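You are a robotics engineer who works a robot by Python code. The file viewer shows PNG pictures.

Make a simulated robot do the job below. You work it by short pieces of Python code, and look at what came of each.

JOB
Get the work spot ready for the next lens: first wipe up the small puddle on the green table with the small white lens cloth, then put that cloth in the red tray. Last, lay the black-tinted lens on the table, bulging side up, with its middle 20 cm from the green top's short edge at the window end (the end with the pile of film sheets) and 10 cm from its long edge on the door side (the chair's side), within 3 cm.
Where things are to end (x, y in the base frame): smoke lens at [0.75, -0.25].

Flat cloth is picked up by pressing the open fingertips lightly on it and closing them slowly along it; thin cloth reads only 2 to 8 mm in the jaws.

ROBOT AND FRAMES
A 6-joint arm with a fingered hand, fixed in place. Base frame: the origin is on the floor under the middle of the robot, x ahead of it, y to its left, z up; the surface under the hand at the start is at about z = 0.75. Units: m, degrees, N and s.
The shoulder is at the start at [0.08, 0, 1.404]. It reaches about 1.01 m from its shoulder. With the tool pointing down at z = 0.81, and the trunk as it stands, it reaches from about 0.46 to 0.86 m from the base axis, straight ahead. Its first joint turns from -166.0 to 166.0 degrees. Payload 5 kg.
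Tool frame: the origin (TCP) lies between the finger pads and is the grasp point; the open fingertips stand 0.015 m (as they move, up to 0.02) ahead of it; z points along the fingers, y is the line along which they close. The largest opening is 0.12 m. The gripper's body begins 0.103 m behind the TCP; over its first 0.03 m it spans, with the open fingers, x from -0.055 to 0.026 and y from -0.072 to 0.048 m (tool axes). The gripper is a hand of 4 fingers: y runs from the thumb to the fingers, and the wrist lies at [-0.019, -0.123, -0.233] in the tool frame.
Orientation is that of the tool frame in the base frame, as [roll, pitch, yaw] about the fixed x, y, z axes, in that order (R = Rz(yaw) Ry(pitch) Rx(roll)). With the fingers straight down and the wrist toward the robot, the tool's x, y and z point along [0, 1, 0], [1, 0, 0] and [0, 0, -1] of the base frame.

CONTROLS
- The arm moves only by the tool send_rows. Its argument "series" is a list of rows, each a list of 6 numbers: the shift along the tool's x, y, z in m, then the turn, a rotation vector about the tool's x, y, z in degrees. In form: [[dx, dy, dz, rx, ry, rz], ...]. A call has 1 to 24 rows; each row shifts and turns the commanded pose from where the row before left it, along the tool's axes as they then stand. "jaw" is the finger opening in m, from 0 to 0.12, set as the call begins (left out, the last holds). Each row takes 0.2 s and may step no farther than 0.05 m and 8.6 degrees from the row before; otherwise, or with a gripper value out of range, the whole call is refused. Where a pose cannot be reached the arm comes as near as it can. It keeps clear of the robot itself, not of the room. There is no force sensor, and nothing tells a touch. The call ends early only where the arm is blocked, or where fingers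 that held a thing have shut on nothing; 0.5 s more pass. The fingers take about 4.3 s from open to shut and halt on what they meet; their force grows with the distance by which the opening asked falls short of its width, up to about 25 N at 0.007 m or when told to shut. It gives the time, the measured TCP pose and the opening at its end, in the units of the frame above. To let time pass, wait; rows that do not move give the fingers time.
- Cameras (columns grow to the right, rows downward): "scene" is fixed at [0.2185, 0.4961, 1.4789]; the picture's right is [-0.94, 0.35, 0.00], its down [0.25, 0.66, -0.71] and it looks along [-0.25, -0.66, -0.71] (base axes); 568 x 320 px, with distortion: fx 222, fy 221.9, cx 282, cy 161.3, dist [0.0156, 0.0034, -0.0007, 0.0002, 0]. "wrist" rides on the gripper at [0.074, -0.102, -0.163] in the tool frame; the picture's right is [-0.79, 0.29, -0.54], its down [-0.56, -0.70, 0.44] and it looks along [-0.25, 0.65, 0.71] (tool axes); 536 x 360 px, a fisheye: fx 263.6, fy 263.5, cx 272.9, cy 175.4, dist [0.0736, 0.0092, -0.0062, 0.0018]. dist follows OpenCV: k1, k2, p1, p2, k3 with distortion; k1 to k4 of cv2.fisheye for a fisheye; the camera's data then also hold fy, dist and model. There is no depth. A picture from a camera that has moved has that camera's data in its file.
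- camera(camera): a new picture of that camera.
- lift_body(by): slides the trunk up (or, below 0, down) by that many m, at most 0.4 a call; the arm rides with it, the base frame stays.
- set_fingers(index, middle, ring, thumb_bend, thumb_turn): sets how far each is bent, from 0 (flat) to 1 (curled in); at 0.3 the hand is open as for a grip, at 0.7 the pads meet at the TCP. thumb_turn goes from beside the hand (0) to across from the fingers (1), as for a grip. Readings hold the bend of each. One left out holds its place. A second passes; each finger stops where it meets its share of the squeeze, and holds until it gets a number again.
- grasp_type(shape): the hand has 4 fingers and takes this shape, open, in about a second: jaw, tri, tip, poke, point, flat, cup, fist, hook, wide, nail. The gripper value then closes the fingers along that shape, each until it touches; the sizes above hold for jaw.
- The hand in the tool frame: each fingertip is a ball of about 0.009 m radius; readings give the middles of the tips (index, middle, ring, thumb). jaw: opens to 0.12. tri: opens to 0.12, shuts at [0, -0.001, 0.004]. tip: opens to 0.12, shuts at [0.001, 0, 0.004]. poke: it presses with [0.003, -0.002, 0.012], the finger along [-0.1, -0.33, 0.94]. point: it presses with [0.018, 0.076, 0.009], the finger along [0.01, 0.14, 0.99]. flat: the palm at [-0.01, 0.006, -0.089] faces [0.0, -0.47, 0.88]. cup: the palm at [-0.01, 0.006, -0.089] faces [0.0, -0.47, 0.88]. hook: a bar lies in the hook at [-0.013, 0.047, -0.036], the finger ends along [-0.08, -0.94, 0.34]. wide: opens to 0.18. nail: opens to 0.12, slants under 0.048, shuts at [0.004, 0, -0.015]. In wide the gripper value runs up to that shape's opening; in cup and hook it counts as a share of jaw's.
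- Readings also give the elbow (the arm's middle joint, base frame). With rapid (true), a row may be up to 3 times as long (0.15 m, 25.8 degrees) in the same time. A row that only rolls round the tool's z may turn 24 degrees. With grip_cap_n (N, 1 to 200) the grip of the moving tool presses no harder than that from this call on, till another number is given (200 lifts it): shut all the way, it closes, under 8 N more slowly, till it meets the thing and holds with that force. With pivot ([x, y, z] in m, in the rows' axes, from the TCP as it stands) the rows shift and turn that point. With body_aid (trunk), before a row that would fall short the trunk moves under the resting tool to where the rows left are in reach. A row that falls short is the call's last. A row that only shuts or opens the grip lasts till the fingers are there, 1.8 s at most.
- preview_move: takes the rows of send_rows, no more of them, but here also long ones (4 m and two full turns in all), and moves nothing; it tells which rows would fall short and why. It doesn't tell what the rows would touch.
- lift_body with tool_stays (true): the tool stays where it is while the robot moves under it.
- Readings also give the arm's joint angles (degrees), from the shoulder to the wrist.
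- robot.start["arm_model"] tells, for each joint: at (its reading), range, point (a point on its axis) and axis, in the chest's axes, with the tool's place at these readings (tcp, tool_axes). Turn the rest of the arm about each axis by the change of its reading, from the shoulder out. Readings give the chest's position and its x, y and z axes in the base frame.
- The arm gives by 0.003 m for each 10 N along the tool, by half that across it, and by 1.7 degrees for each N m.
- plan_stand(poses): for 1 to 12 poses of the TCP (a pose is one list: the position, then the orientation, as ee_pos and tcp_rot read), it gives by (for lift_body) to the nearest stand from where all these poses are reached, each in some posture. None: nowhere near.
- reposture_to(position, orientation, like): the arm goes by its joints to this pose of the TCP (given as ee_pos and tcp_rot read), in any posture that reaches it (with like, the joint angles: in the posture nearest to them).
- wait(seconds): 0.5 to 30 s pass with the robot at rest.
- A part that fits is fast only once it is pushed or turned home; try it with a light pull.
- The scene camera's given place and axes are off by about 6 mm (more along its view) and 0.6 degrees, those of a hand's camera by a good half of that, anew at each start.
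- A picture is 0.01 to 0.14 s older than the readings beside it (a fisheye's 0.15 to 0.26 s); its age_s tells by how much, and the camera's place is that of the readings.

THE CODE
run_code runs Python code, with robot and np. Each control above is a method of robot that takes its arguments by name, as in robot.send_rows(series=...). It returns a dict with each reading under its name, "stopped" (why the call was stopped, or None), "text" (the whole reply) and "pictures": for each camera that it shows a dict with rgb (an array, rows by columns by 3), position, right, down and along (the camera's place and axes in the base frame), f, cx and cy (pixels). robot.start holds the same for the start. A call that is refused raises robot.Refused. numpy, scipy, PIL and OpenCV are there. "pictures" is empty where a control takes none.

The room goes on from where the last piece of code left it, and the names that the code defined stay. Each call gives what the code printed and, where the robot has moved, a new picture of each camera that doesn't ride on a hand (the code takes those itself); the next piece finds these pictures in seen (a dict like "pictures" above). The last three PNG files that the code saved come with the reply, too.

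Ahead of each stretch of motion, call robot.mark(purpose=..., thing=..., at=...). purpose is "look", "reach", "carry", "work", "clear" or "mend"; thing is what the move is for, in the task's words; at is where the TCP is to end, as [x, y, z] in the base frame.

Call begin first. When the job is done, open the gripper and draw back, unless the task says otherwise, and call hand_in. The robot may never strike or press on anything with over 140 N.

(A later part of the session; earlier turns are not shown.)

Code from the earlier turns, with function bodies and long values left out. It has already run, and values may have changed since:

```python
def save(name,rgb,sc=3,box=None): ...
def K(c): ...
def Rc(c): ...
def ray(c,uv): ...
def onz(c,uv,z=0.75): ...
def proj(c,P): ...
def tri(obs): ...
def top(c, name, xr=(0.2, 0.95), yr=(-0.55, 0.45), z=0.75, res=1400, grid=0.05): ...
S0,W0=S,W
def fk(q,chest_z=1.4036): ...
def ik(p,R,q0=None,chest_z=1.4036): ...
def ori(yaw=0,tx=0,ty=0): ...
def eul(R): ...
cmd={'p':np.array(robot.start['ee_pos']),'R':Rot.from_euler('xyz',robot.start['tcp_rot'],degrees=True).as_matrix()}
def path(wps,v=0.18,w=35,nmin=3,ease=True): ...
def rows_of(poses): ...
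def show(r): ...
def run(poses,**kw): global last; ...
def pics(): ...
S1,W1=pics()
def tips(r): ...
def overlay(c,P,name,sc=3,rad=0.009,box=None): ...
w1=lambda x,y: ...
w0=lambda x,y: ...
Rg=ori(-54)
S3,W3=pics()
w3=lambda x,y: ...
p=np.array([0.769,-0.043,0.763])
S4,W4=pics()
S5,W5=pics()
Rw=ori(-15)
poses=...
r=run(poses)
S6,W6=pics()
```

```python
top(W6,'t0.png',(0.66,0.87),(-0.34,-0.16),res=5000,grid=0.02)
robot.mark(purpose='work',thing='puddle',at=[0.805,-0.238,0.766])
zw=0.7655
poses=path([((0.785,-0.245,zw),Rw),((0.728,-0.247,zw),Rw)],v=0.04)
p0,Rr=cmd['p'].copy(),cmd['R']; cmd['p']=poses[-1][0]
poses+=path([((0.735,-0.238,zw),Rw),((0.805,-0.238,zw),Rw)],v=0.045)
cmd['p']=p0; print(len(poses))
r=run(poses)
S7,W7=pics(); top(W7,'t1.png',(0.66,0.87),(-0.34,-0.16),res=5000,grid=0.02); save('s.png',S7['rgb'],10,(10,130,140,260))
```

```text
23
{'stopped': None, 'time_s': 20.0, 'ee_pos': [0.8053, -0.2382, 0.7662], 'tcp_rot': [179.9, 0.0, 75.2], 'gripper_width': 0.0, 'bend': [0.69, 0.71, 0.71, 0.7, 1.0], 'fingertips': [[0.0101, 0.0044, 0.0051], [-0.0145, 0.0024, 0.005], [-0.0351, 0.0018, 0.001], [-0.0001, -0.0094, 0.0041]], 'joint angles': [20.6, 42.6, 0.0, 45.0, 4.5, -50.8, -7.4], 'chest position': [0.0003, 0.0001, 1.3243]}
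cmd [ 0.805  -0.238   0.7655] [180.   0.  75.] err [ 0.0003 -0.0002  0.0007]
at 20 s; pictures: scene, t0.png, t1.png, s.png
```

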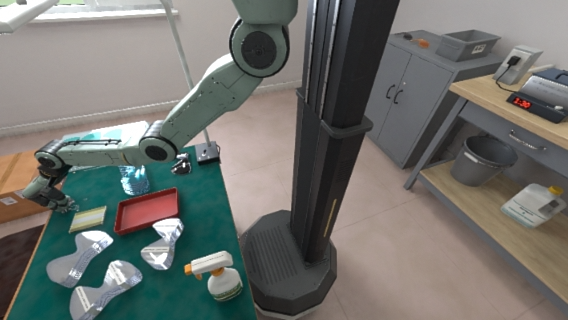

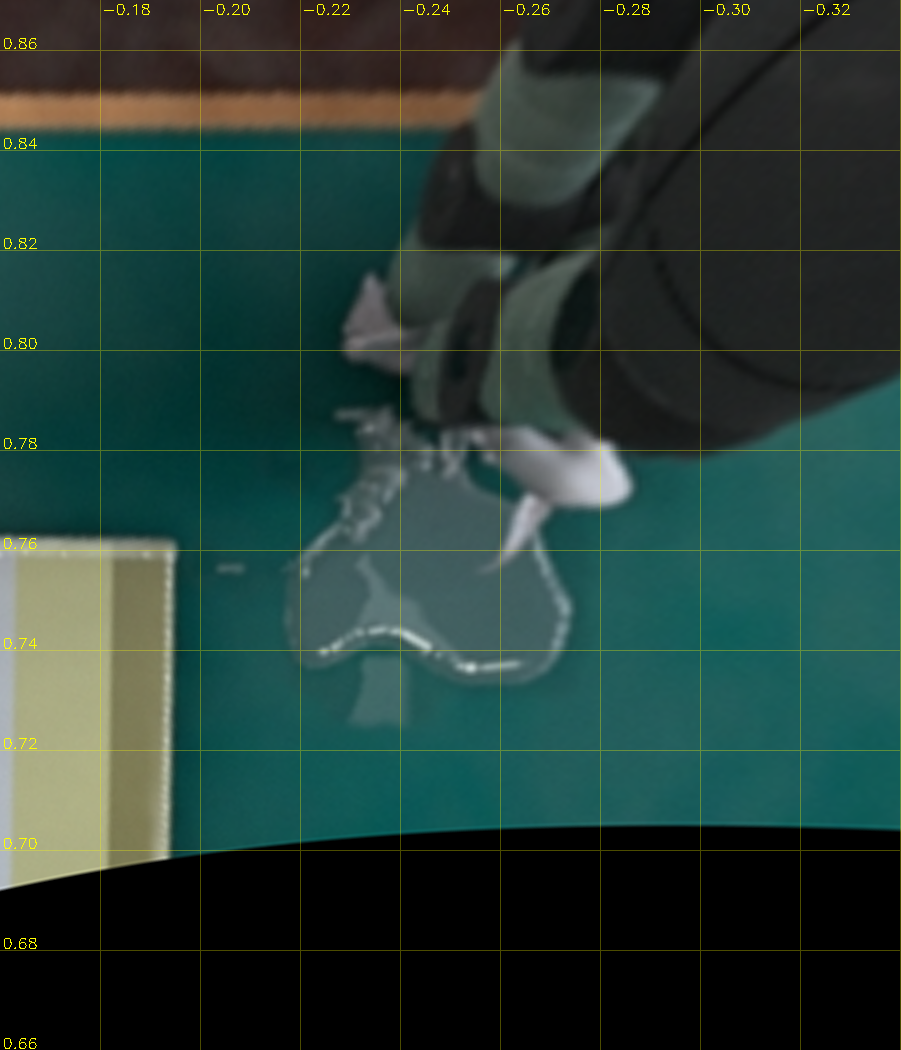

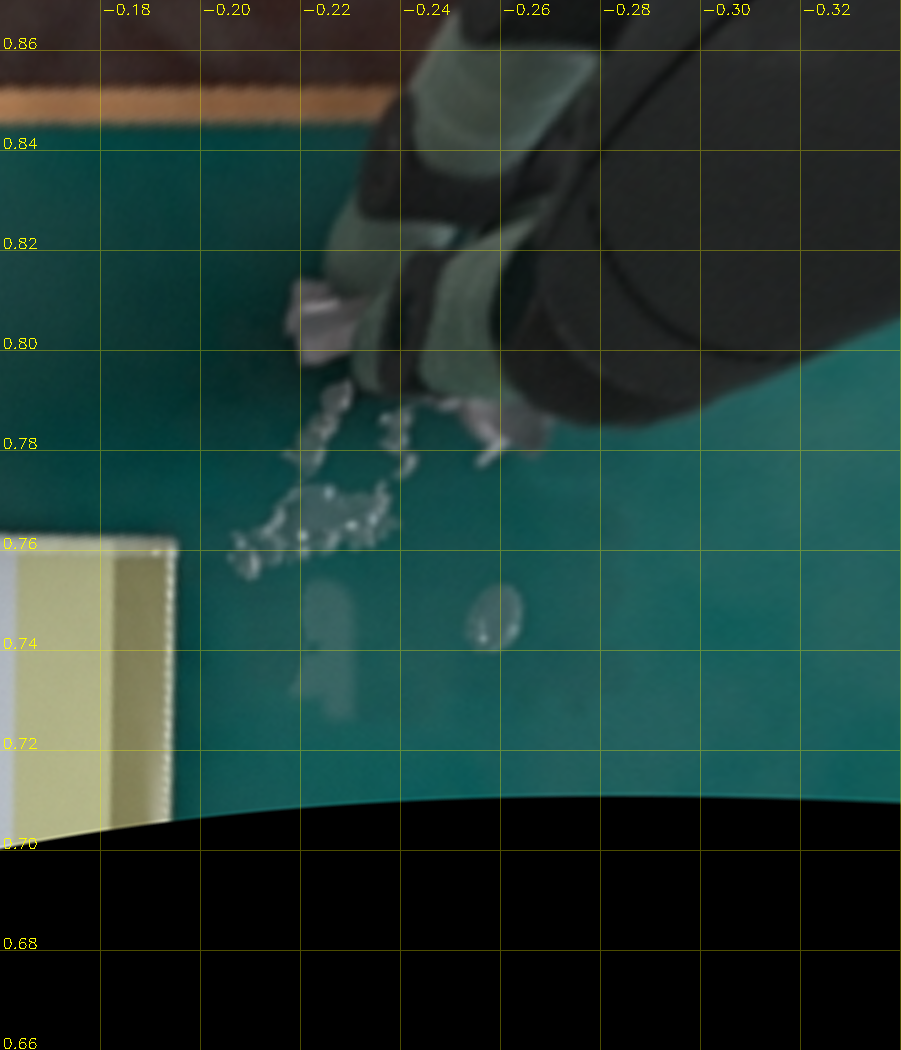

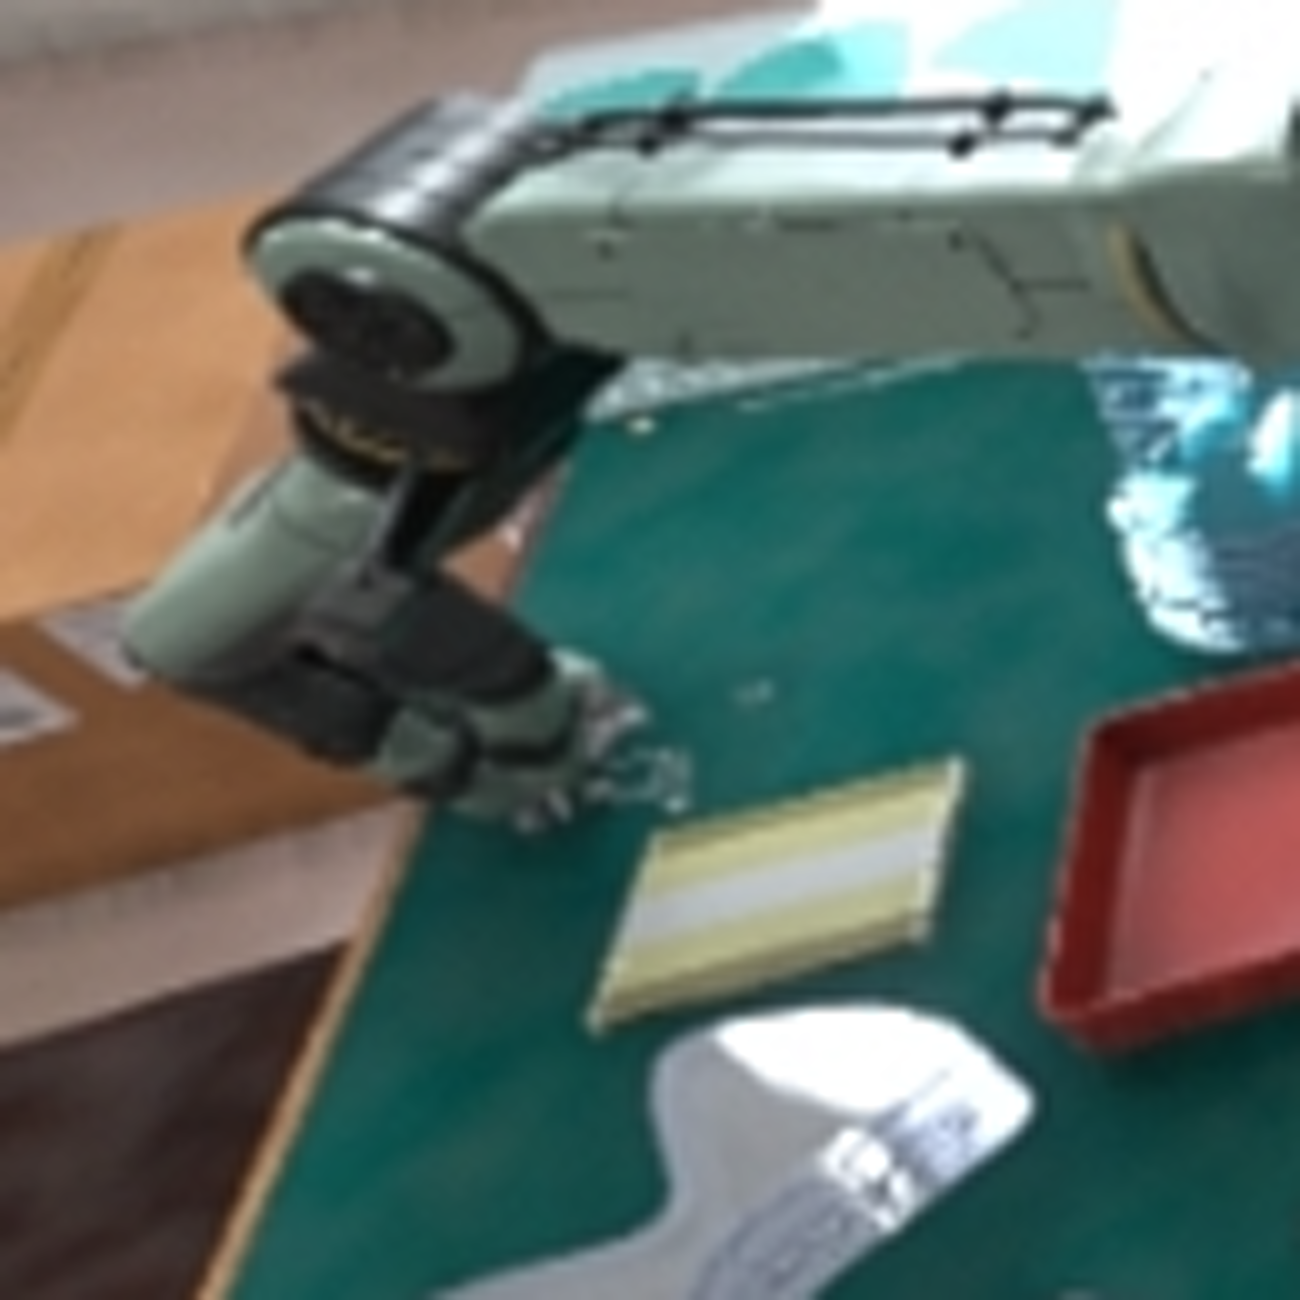

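```python
robot.mark(purpose='work',thing='puddle',at=[0.80,-0.24,0.765])
zw=0.765
poses=path([((0.795,-0.213,zw),Rw),((0.772,-0.217,zw),Rw),((0.752,-0.220,zw),Rw),((0.745,-0.240,zw),Rw),((0.77,-0.244,zw),Rw),((0.798,-0.246,zw),Rw)],v=0.034)
print(len(poses))
r=run(poses)
S8,W8=pics(); top(W8,'t1.png',(0.66,0.87),(-0.34,-0.16),res=5000,grid=0.02); save('s.png',S8['rgb'],10,(10,130,140,260))
```

```text
24
{'stopped': None, 'time_s': 25.0, 'ee_pos': [0.7993, -0.2458, 0.766], 'tcp_rot': [179.9, 0.0, 75.3], 'gripper_width': 0.0, 'bend': [0.69, 0.71, 0.71, 0.7, 1.0], 'fingertips': [[0.0101, 0.0044, 0.0051], [-0.0145, 0.0024, 0.005], [-0.0351, 0.0018, 0.001], [-0.0001, -0.0094, 0.0041]], 'joint angles': [21.5, 42.0, 0.0, 46.1, 5.2, -51.3, -8.5], 'chest position': [-0.0, 0.0002, 1.3243]}
cmd [ 0.798 -0.246  0.765] [180.   0.  75.] err [0.0013 0.0002 0.001 ]
at 25 s; pictures: scene, t1.png, s.png
```

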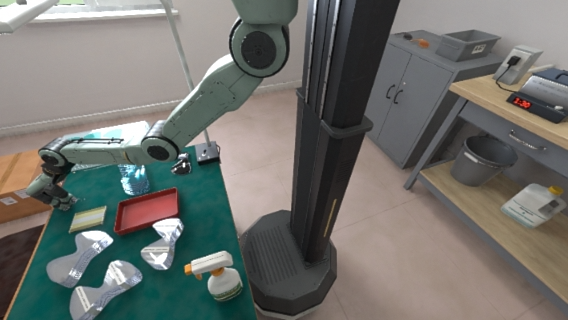

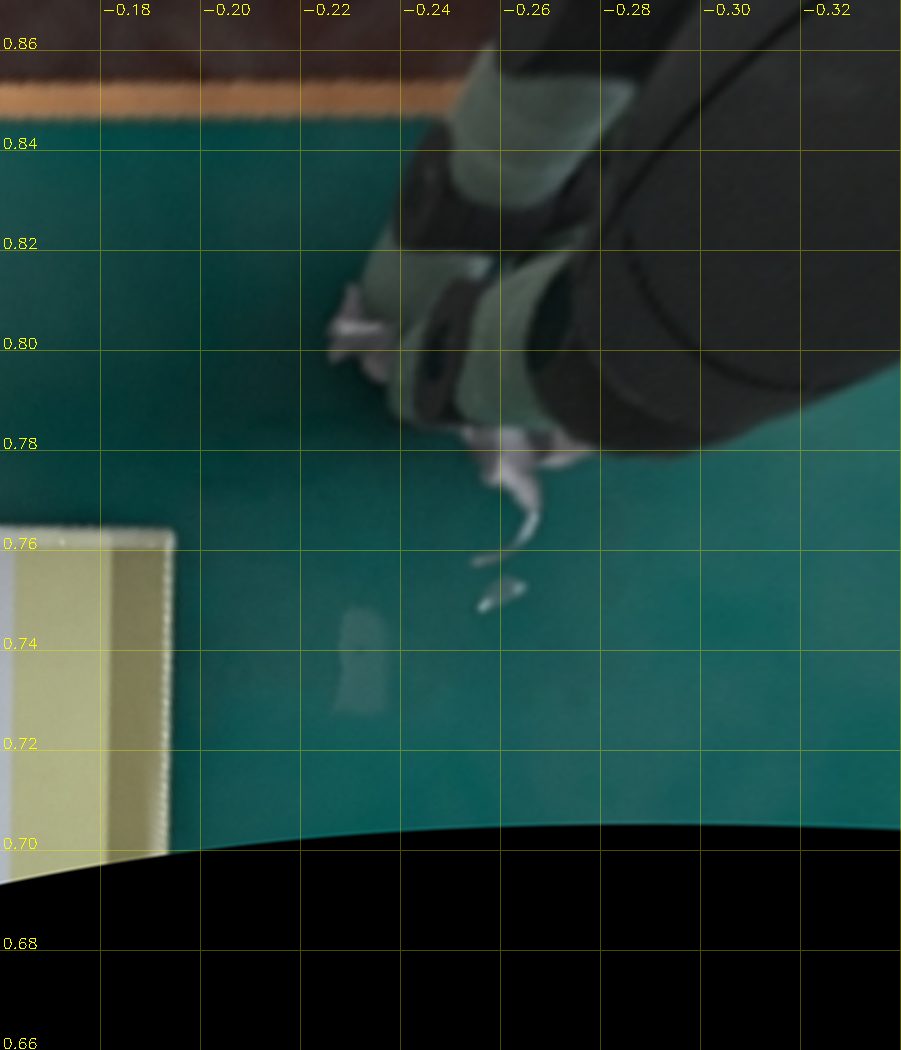

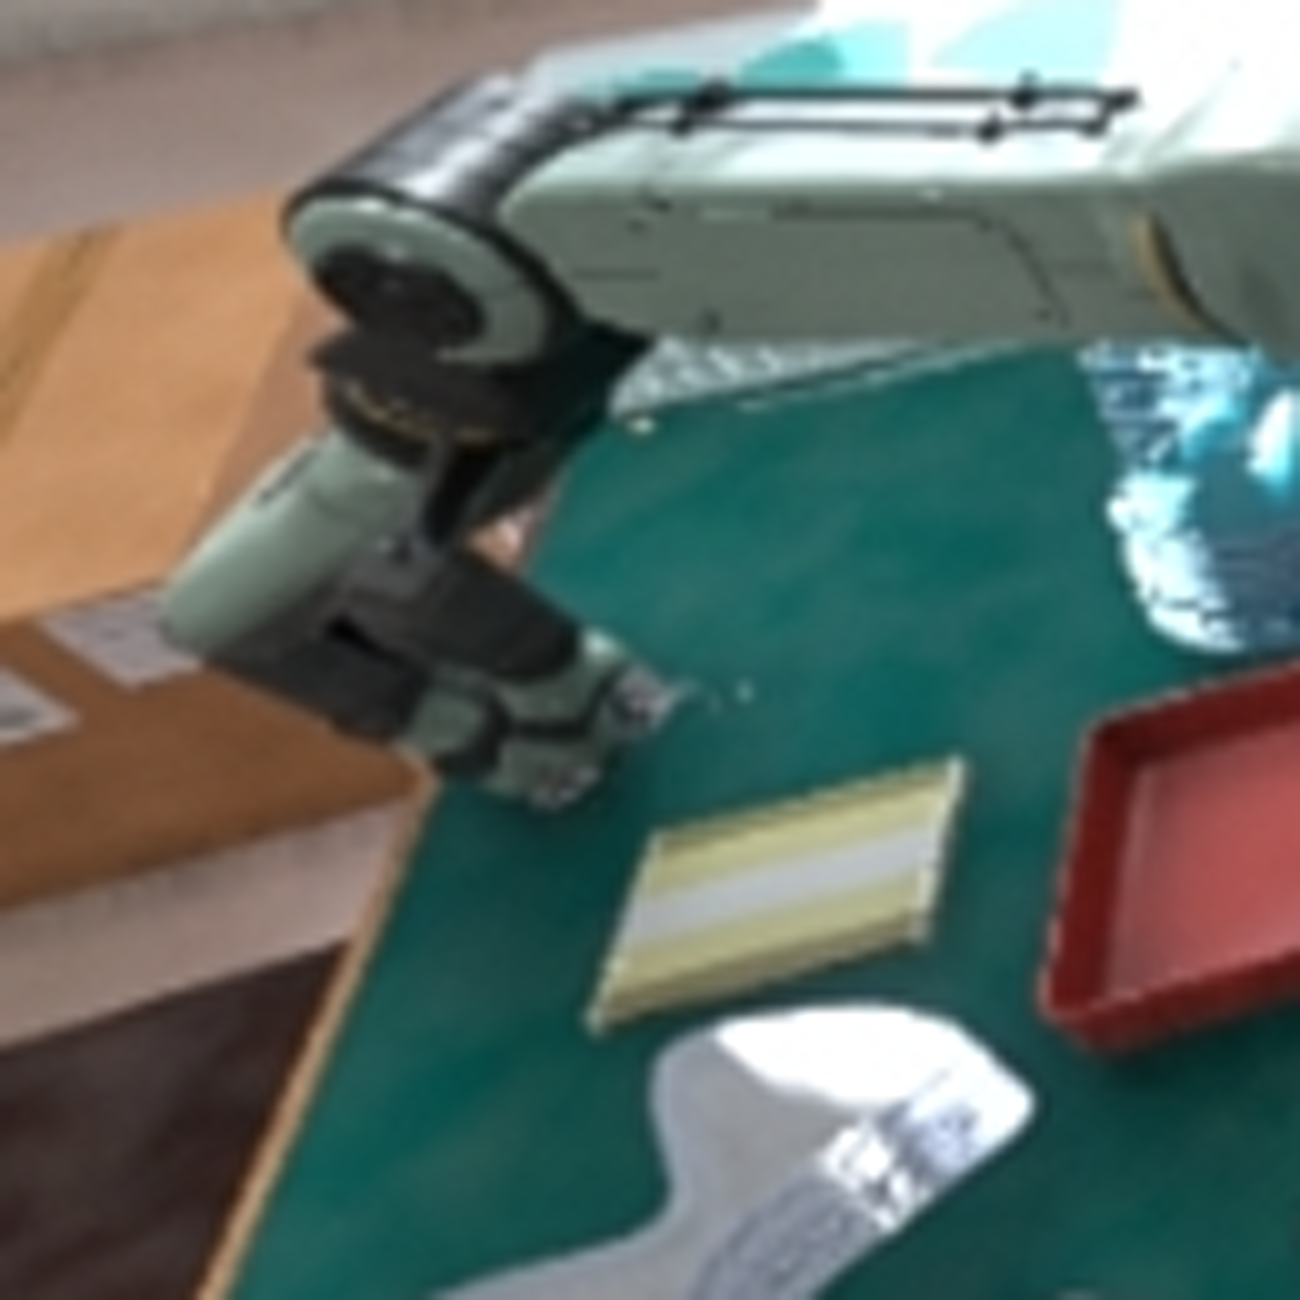

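```python
robot.mark(purpose='work',thing='puddle',at=[0.728,-0.25,0.765])
poses=path([((0.775,-0.258,zw),Rw),((0.75,-0.266,zw),Rw),((0.728,-0.255,zw),Rw)],v=0.024)
print(len(poses))
r=run(poses)
robot.mark(purpose='carry',thing='small white lens cloth',at=[0.52,-0.10,0.785])
poses=path([((0.724,-0.25,0.80),Rw),((0.70,-0.225,0.865),Rw)],v=0.12)
r=run(poses)
S9,W9=pics(); top(W9,'t1.png',(0.66,0.87),(-0.34,-0.16),res=5000,grid=0.02); save('s.png',S9['rgb'],10,(10,130,140,260)); save('w.png',W9['rgb'],3)
```

```text
18
{'stopped': None, 'time_s': 29.0, 'ee_pos': [0.7308, -0.2572, 0.7667], 'tcp_rot': [179.7, 0.1, 75.1], 'gripper_width': 0.0, 'bend': [0.69, 0.71, 0.71, 0.7, 1.0], 'fingertips': [[0.0101, 0.0044, 0.0051], [-0.0148, 0.0045, 0.0055], [-0.0351, 0.0018, 0.001], [-0.0001, -0.0094, 0.0041]], 'joint angles': [24.9, 29.9, 0.0, 67.9, 6.9, -61.0, -11.4], 'chest position': [0.0002, 0.0, 1.3244]}
cmd [ 0.728 -0.255  0.765] [180.   0.  75.] err [ 0.0028 -0.0022  0.0017]
{'stopped': None, 'time_s': 30.9, 'ee_pos': [0.7006, -0.2267, 0.866], 'tcp_rot': [179.7, 0.0, 75.1], 'gripper_width': 0.0, 'bend': [0.69, 0.71, 0.71, 0.7, 1.0], 'fingertips': [[0.0101, 0.0044, 0.0051], [-0.0146, 0.0026, 0.0055], [-0.0351, 0.0018, 0.001], [-0.0001, -0.0094, 0.0041]], 'joint angles': [23.3, 26.9, 0.0, 90.0, 5.2, -79.9, -7.7], 'chest position': [0.0003, 0.0001, 1.3243]}
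cmd [ 0.7   -0.225  0.865] [180.   0.  75.] err [ 0.0006 -0.0017  0.001 ]
at 31 s; pictures: scene, t1.png, s.png, w.png
```

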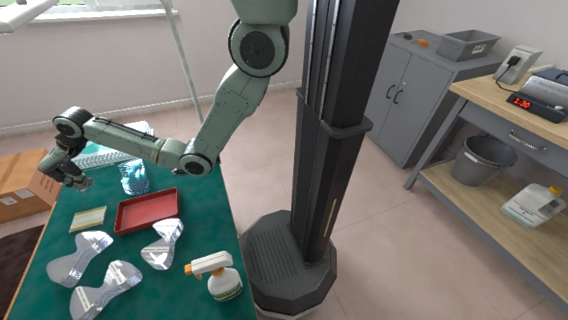

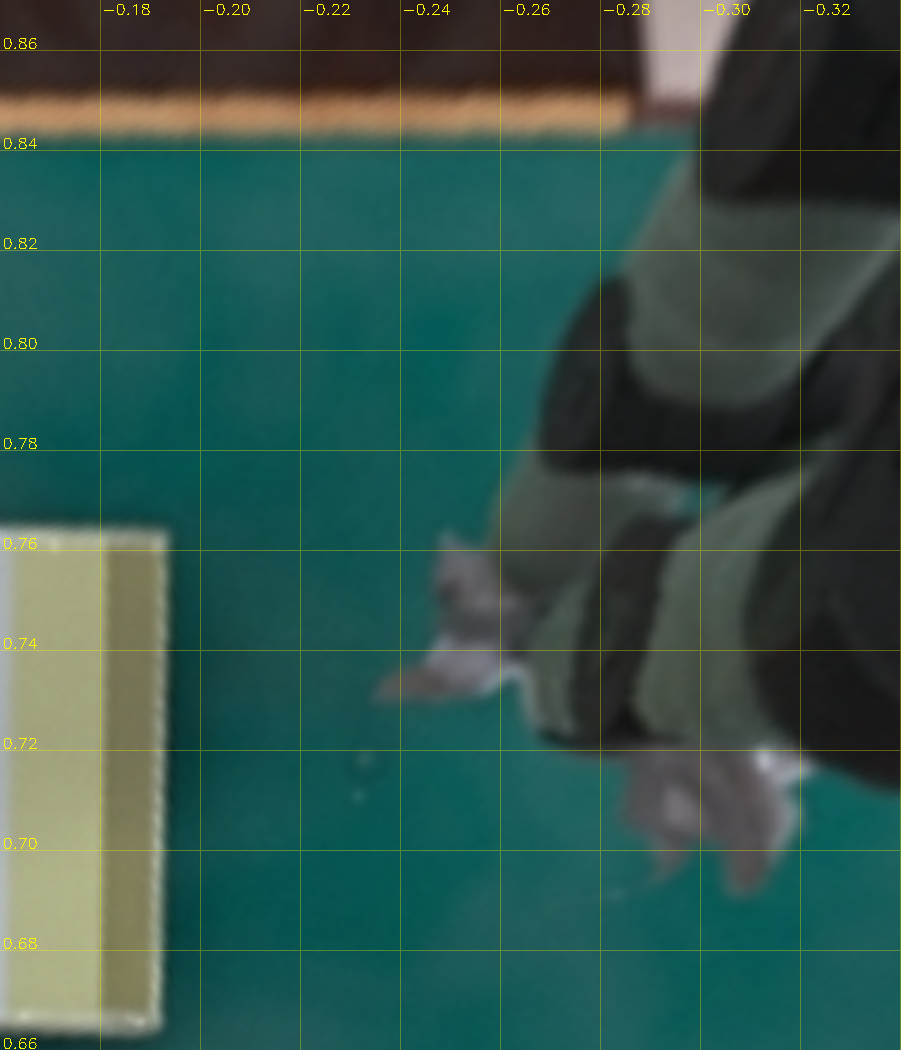

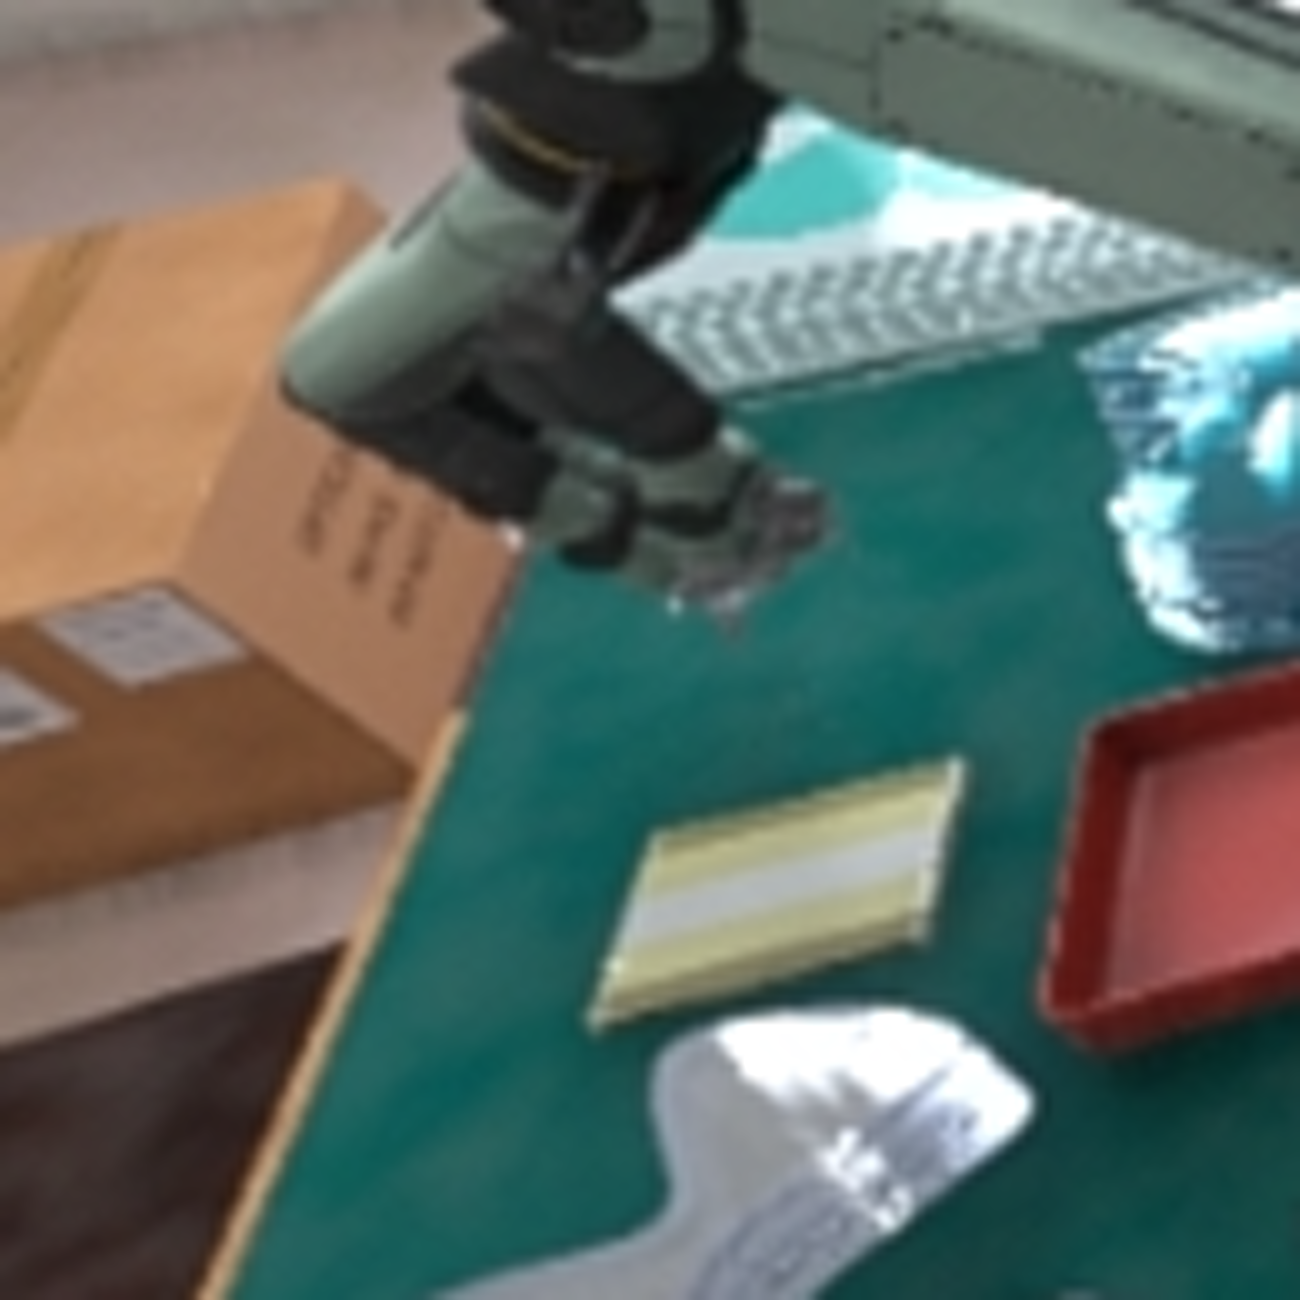

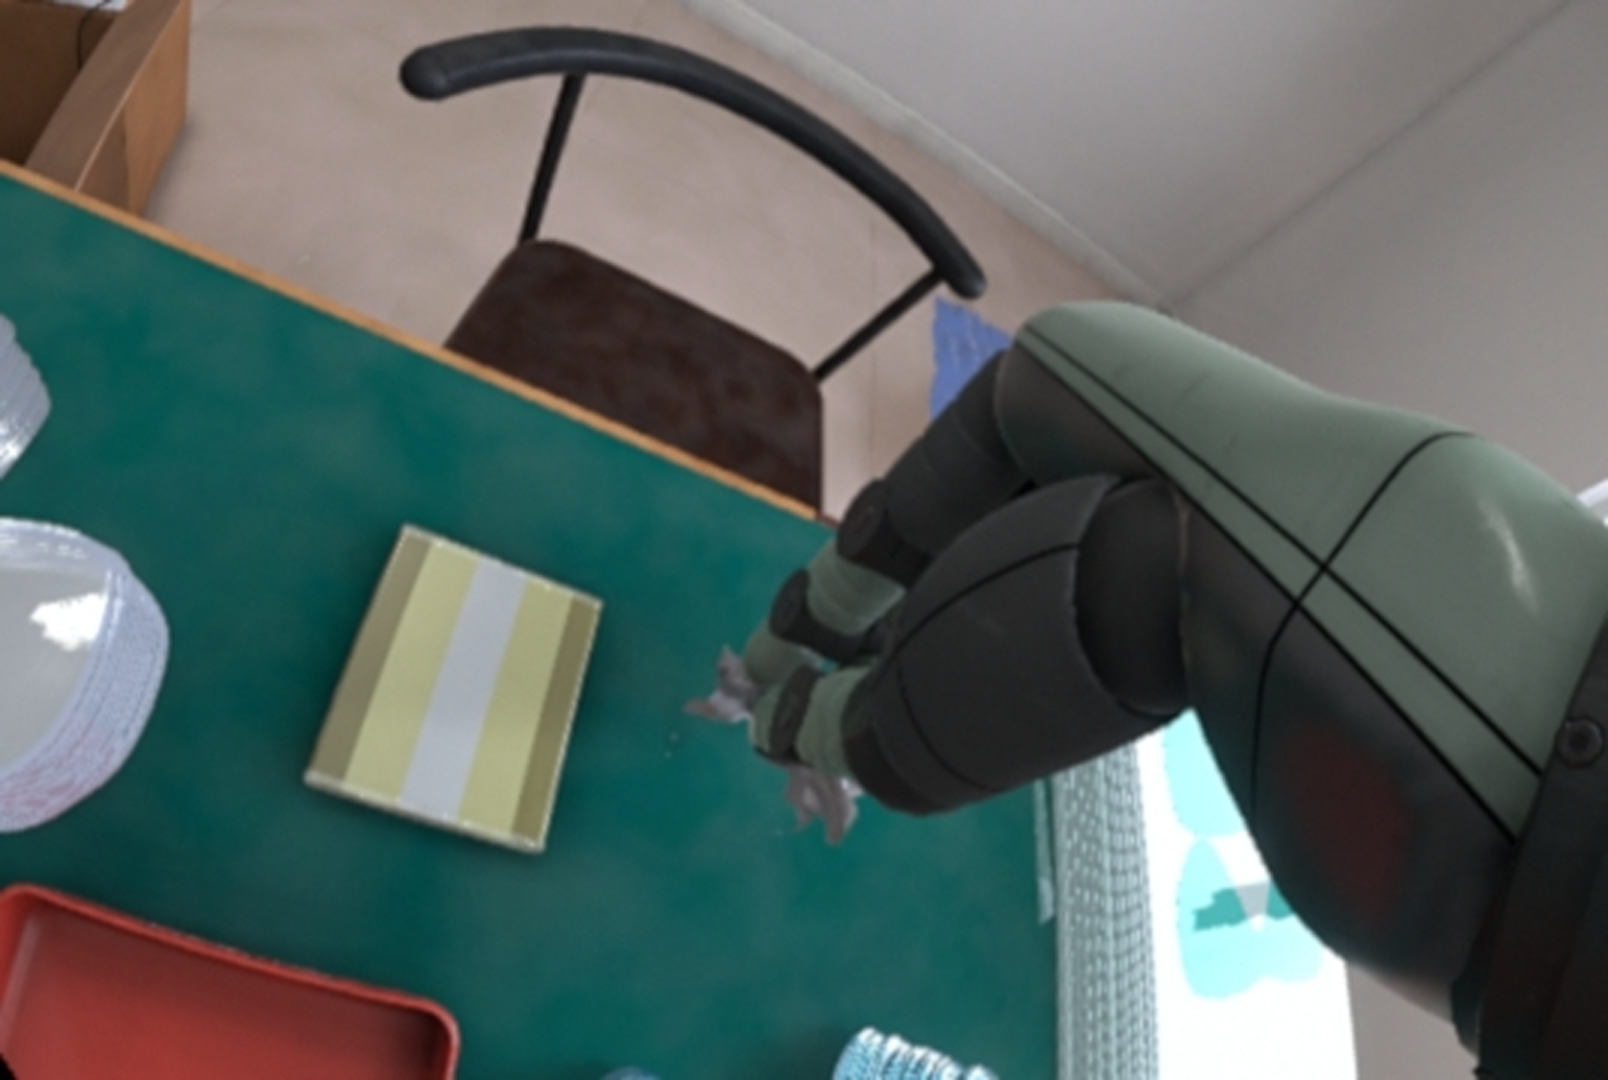

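```python
robot.mark(purpose='carry',thing='small white lens cloth',at=[0.53,-0.098,0.783])
Rt=ori(-8)
poses=path([((0.60,-0.135,0.865),ori(-11)),((0.54,-0.102,0.835),Rt),((0.53,-0.098,0.783),Rt)],v=0.15)
print(robot.preview_move(series=rows_of(poses))['text'])
r=run(poses)
def avg(cam,n=12):
    cs=[robot.camera(camera=cam)['pictures'][cam] for _ in range(n)]
    c=dict(cs[-1]); c['rgb']=np.mean([x['rgb'] for x in cs],0).round().astype(np.uint8); return c
S10=avg('scene',6); W10=avg('wrist',2)
save('s.png',S10['rgb'],7,(30,110,230,260)); save('w.png',W10['rgb'],3)
```

```text
every row is in reach
fingertips at the last pose, as now bent (base frame): [[0.538, -0.09, 0.777], [0.532, -0.114, 0.778], [0.528, -0.134, 0.782], [0.522, -0.098, 0.779]]
{'stopped': None, 'time_s': 34.1, 'ee_pos': [0.5314, -0.0979, 0.7824], 'tcp_rot': [179.9, -0.1, 82.2], 'gripper_width': 0.0, 'bend': [0.69, 0.71, 0.71, 0.7, 1.0], 'fingertips': [[0.0101, 0.0044, 0.0051], [-0.0146, 0.0026, 0.0055], [-0.0351, 0.0018, 0.001], [-0.0001, -0.0094, 0.0041]], 'joint angles': [17.2, -3.4, 0.0, 116.9, 5.9, -76.9, -8.8], 'chest position': [0.0003, 0.0002, 1.3244]}
cmd [ 0.53  -0.098  0.783] [180.   0.  82.] err [ 0.0014  0.0001 -0.0006]
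at 34 s; pictures: scene, s.png, w.png
```

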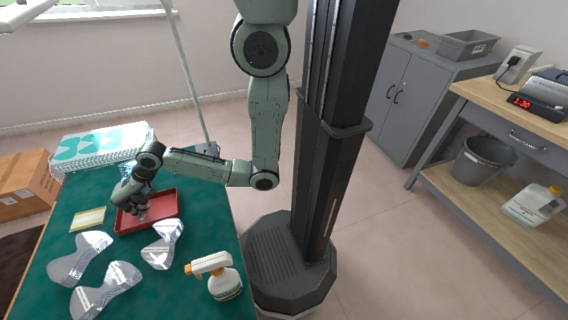

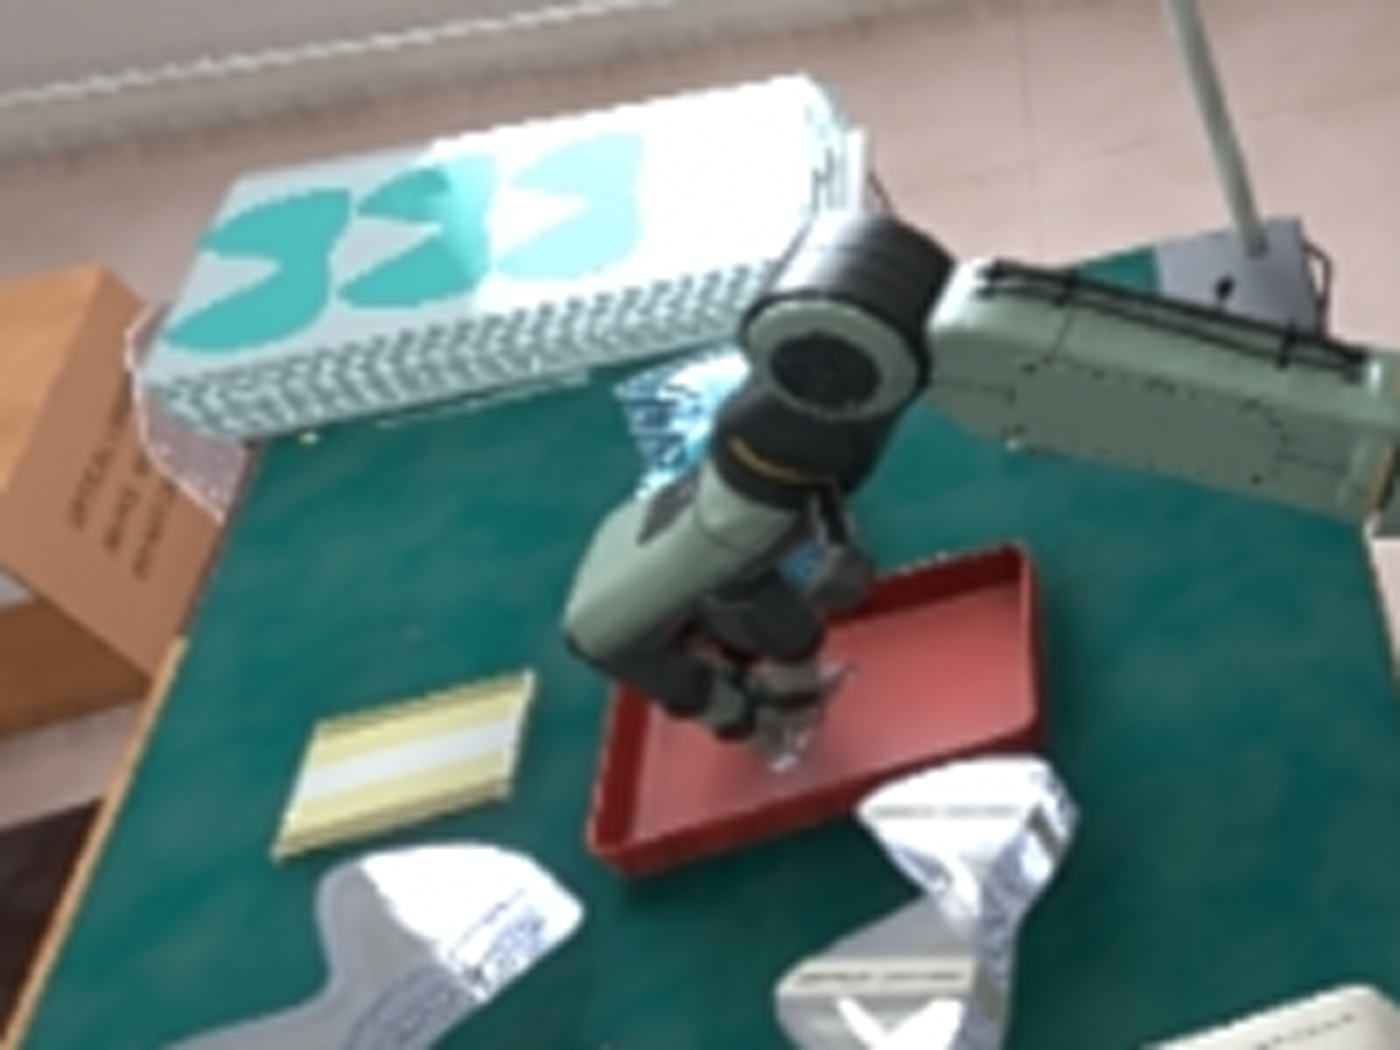

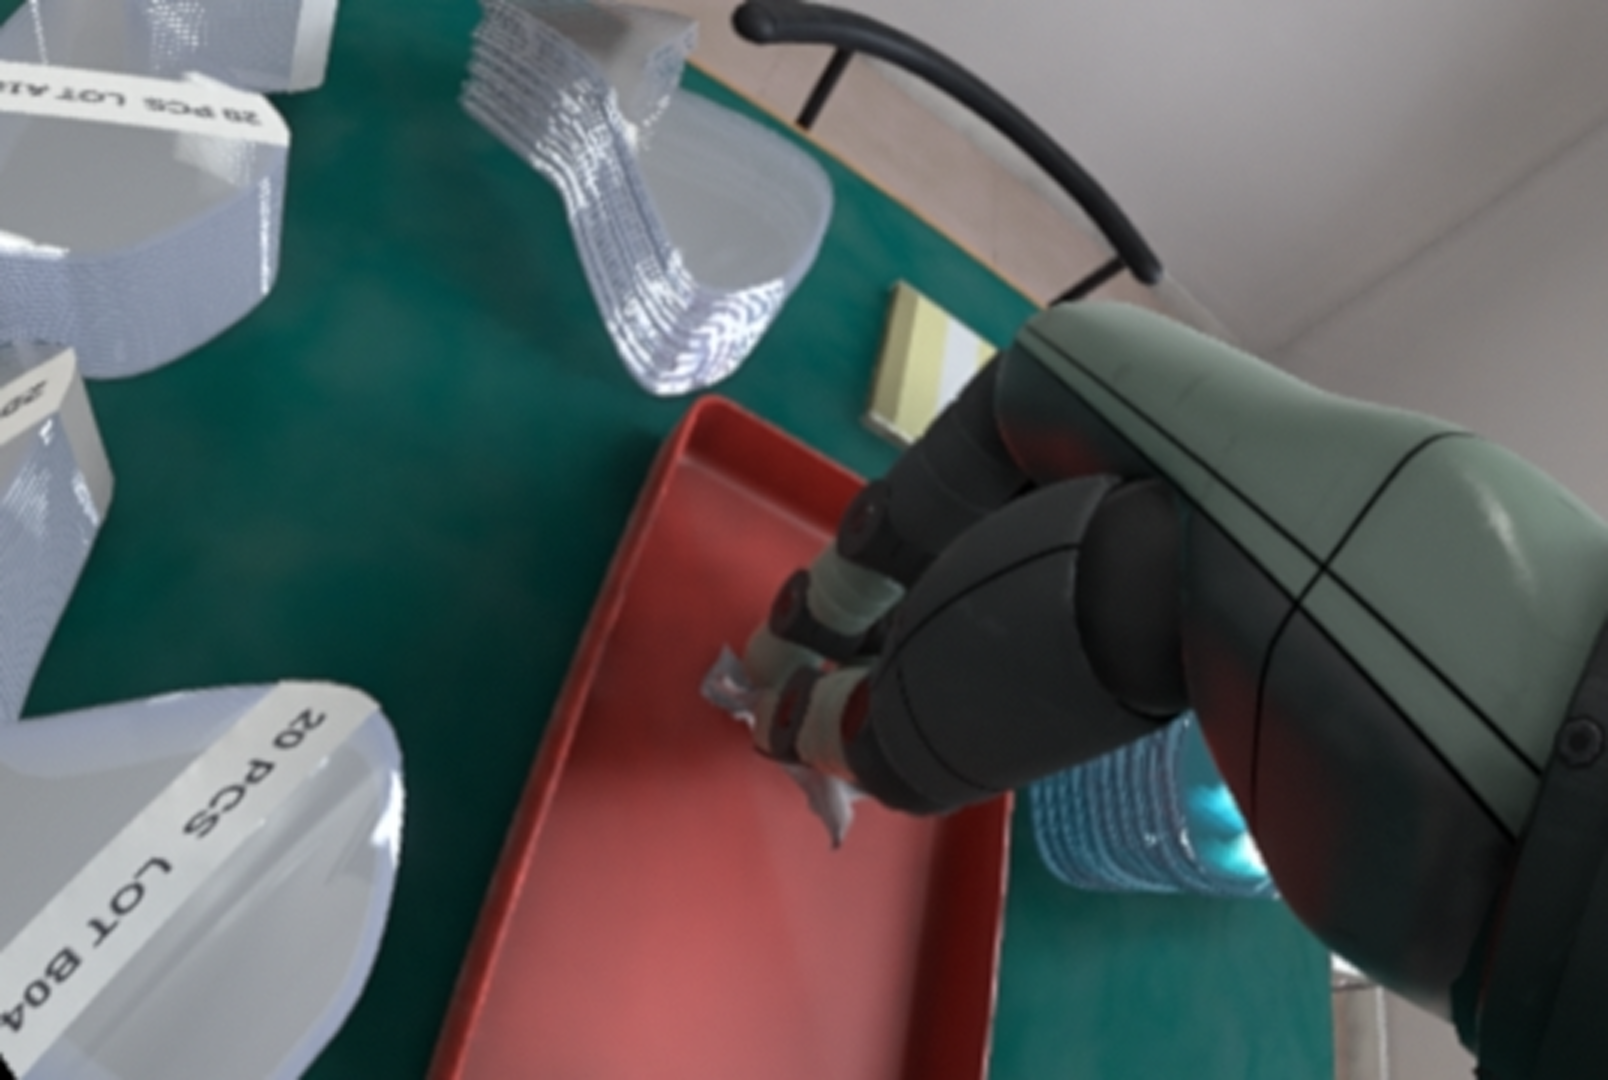

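```python
robot.mark(purpose='clear',thing='small white lens cloth',at=[0.49,-0.16,0.865])
poses=[(np.array([0.53,-0.098,z]),Rt) for z in (0.780,0.778,0.777,0.777,0.777,0.778,0.780)]
p0=cmd['p'].copy(); cmd['p']=poses[-1][0]
poses+=path([((0.527,-0.10,0.82),Rt),((0.49,-0.16,0.865),ori(-6,0,-6))],v=0.12)
cmd['p']=p0
print(ori(0,0,-20)@np.array([-0.019,-0.123,-0.233]))
print(robot.preview_move(series=rows_of(poses))['text'])
r=run(poses,jaw=0.06)
S11=avg('scene',3); W11=avg('wrist',3)
save('s.png',S11['rgb'],7,(30,110,230,260)); save('w.png',W11['rgb'],3)
```

```text
[-0.123   0.0618  0.2254]
every row is in reach
fingertips at the last pose, as now bent (base frame): [[0.497, -0.153, 0.858], [0.493, -0.176, 0.862], [0.49, -0.197, 0.868], [0.482, -0.161, 0.861]]
{'stopped': None, 'time_s': 37.6, 'ee_pos': [0.4922, -0.1614, 0.8654], 'tcp_rot': [-180.0, 6.0, 83.9], 'gripper_width': 0.0593, 'bend': [0.5, 0.5, 0.5, 0.51, 1.0], 'fingertips': [[0.0081, 0.0393, 0.0045], [-0.0144, 0.0391, 0.0049], [-0.0359, 0.0395, 0.0005], [0.0008, -0.0396, 0.0029]], 'joint angles': [26.4, -0.6, 0.0, 129.3, 7.5, -91.9, -19.5], 'chest position': [0.0005, 0.0002, 1.3243]}
cmd [ 0.49  -0.16   0.865] [180.   6.  84.] err [ 0.0022 -0.0014  0.0004]
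at 38 s; pictures: scene, s.png, w.png
```

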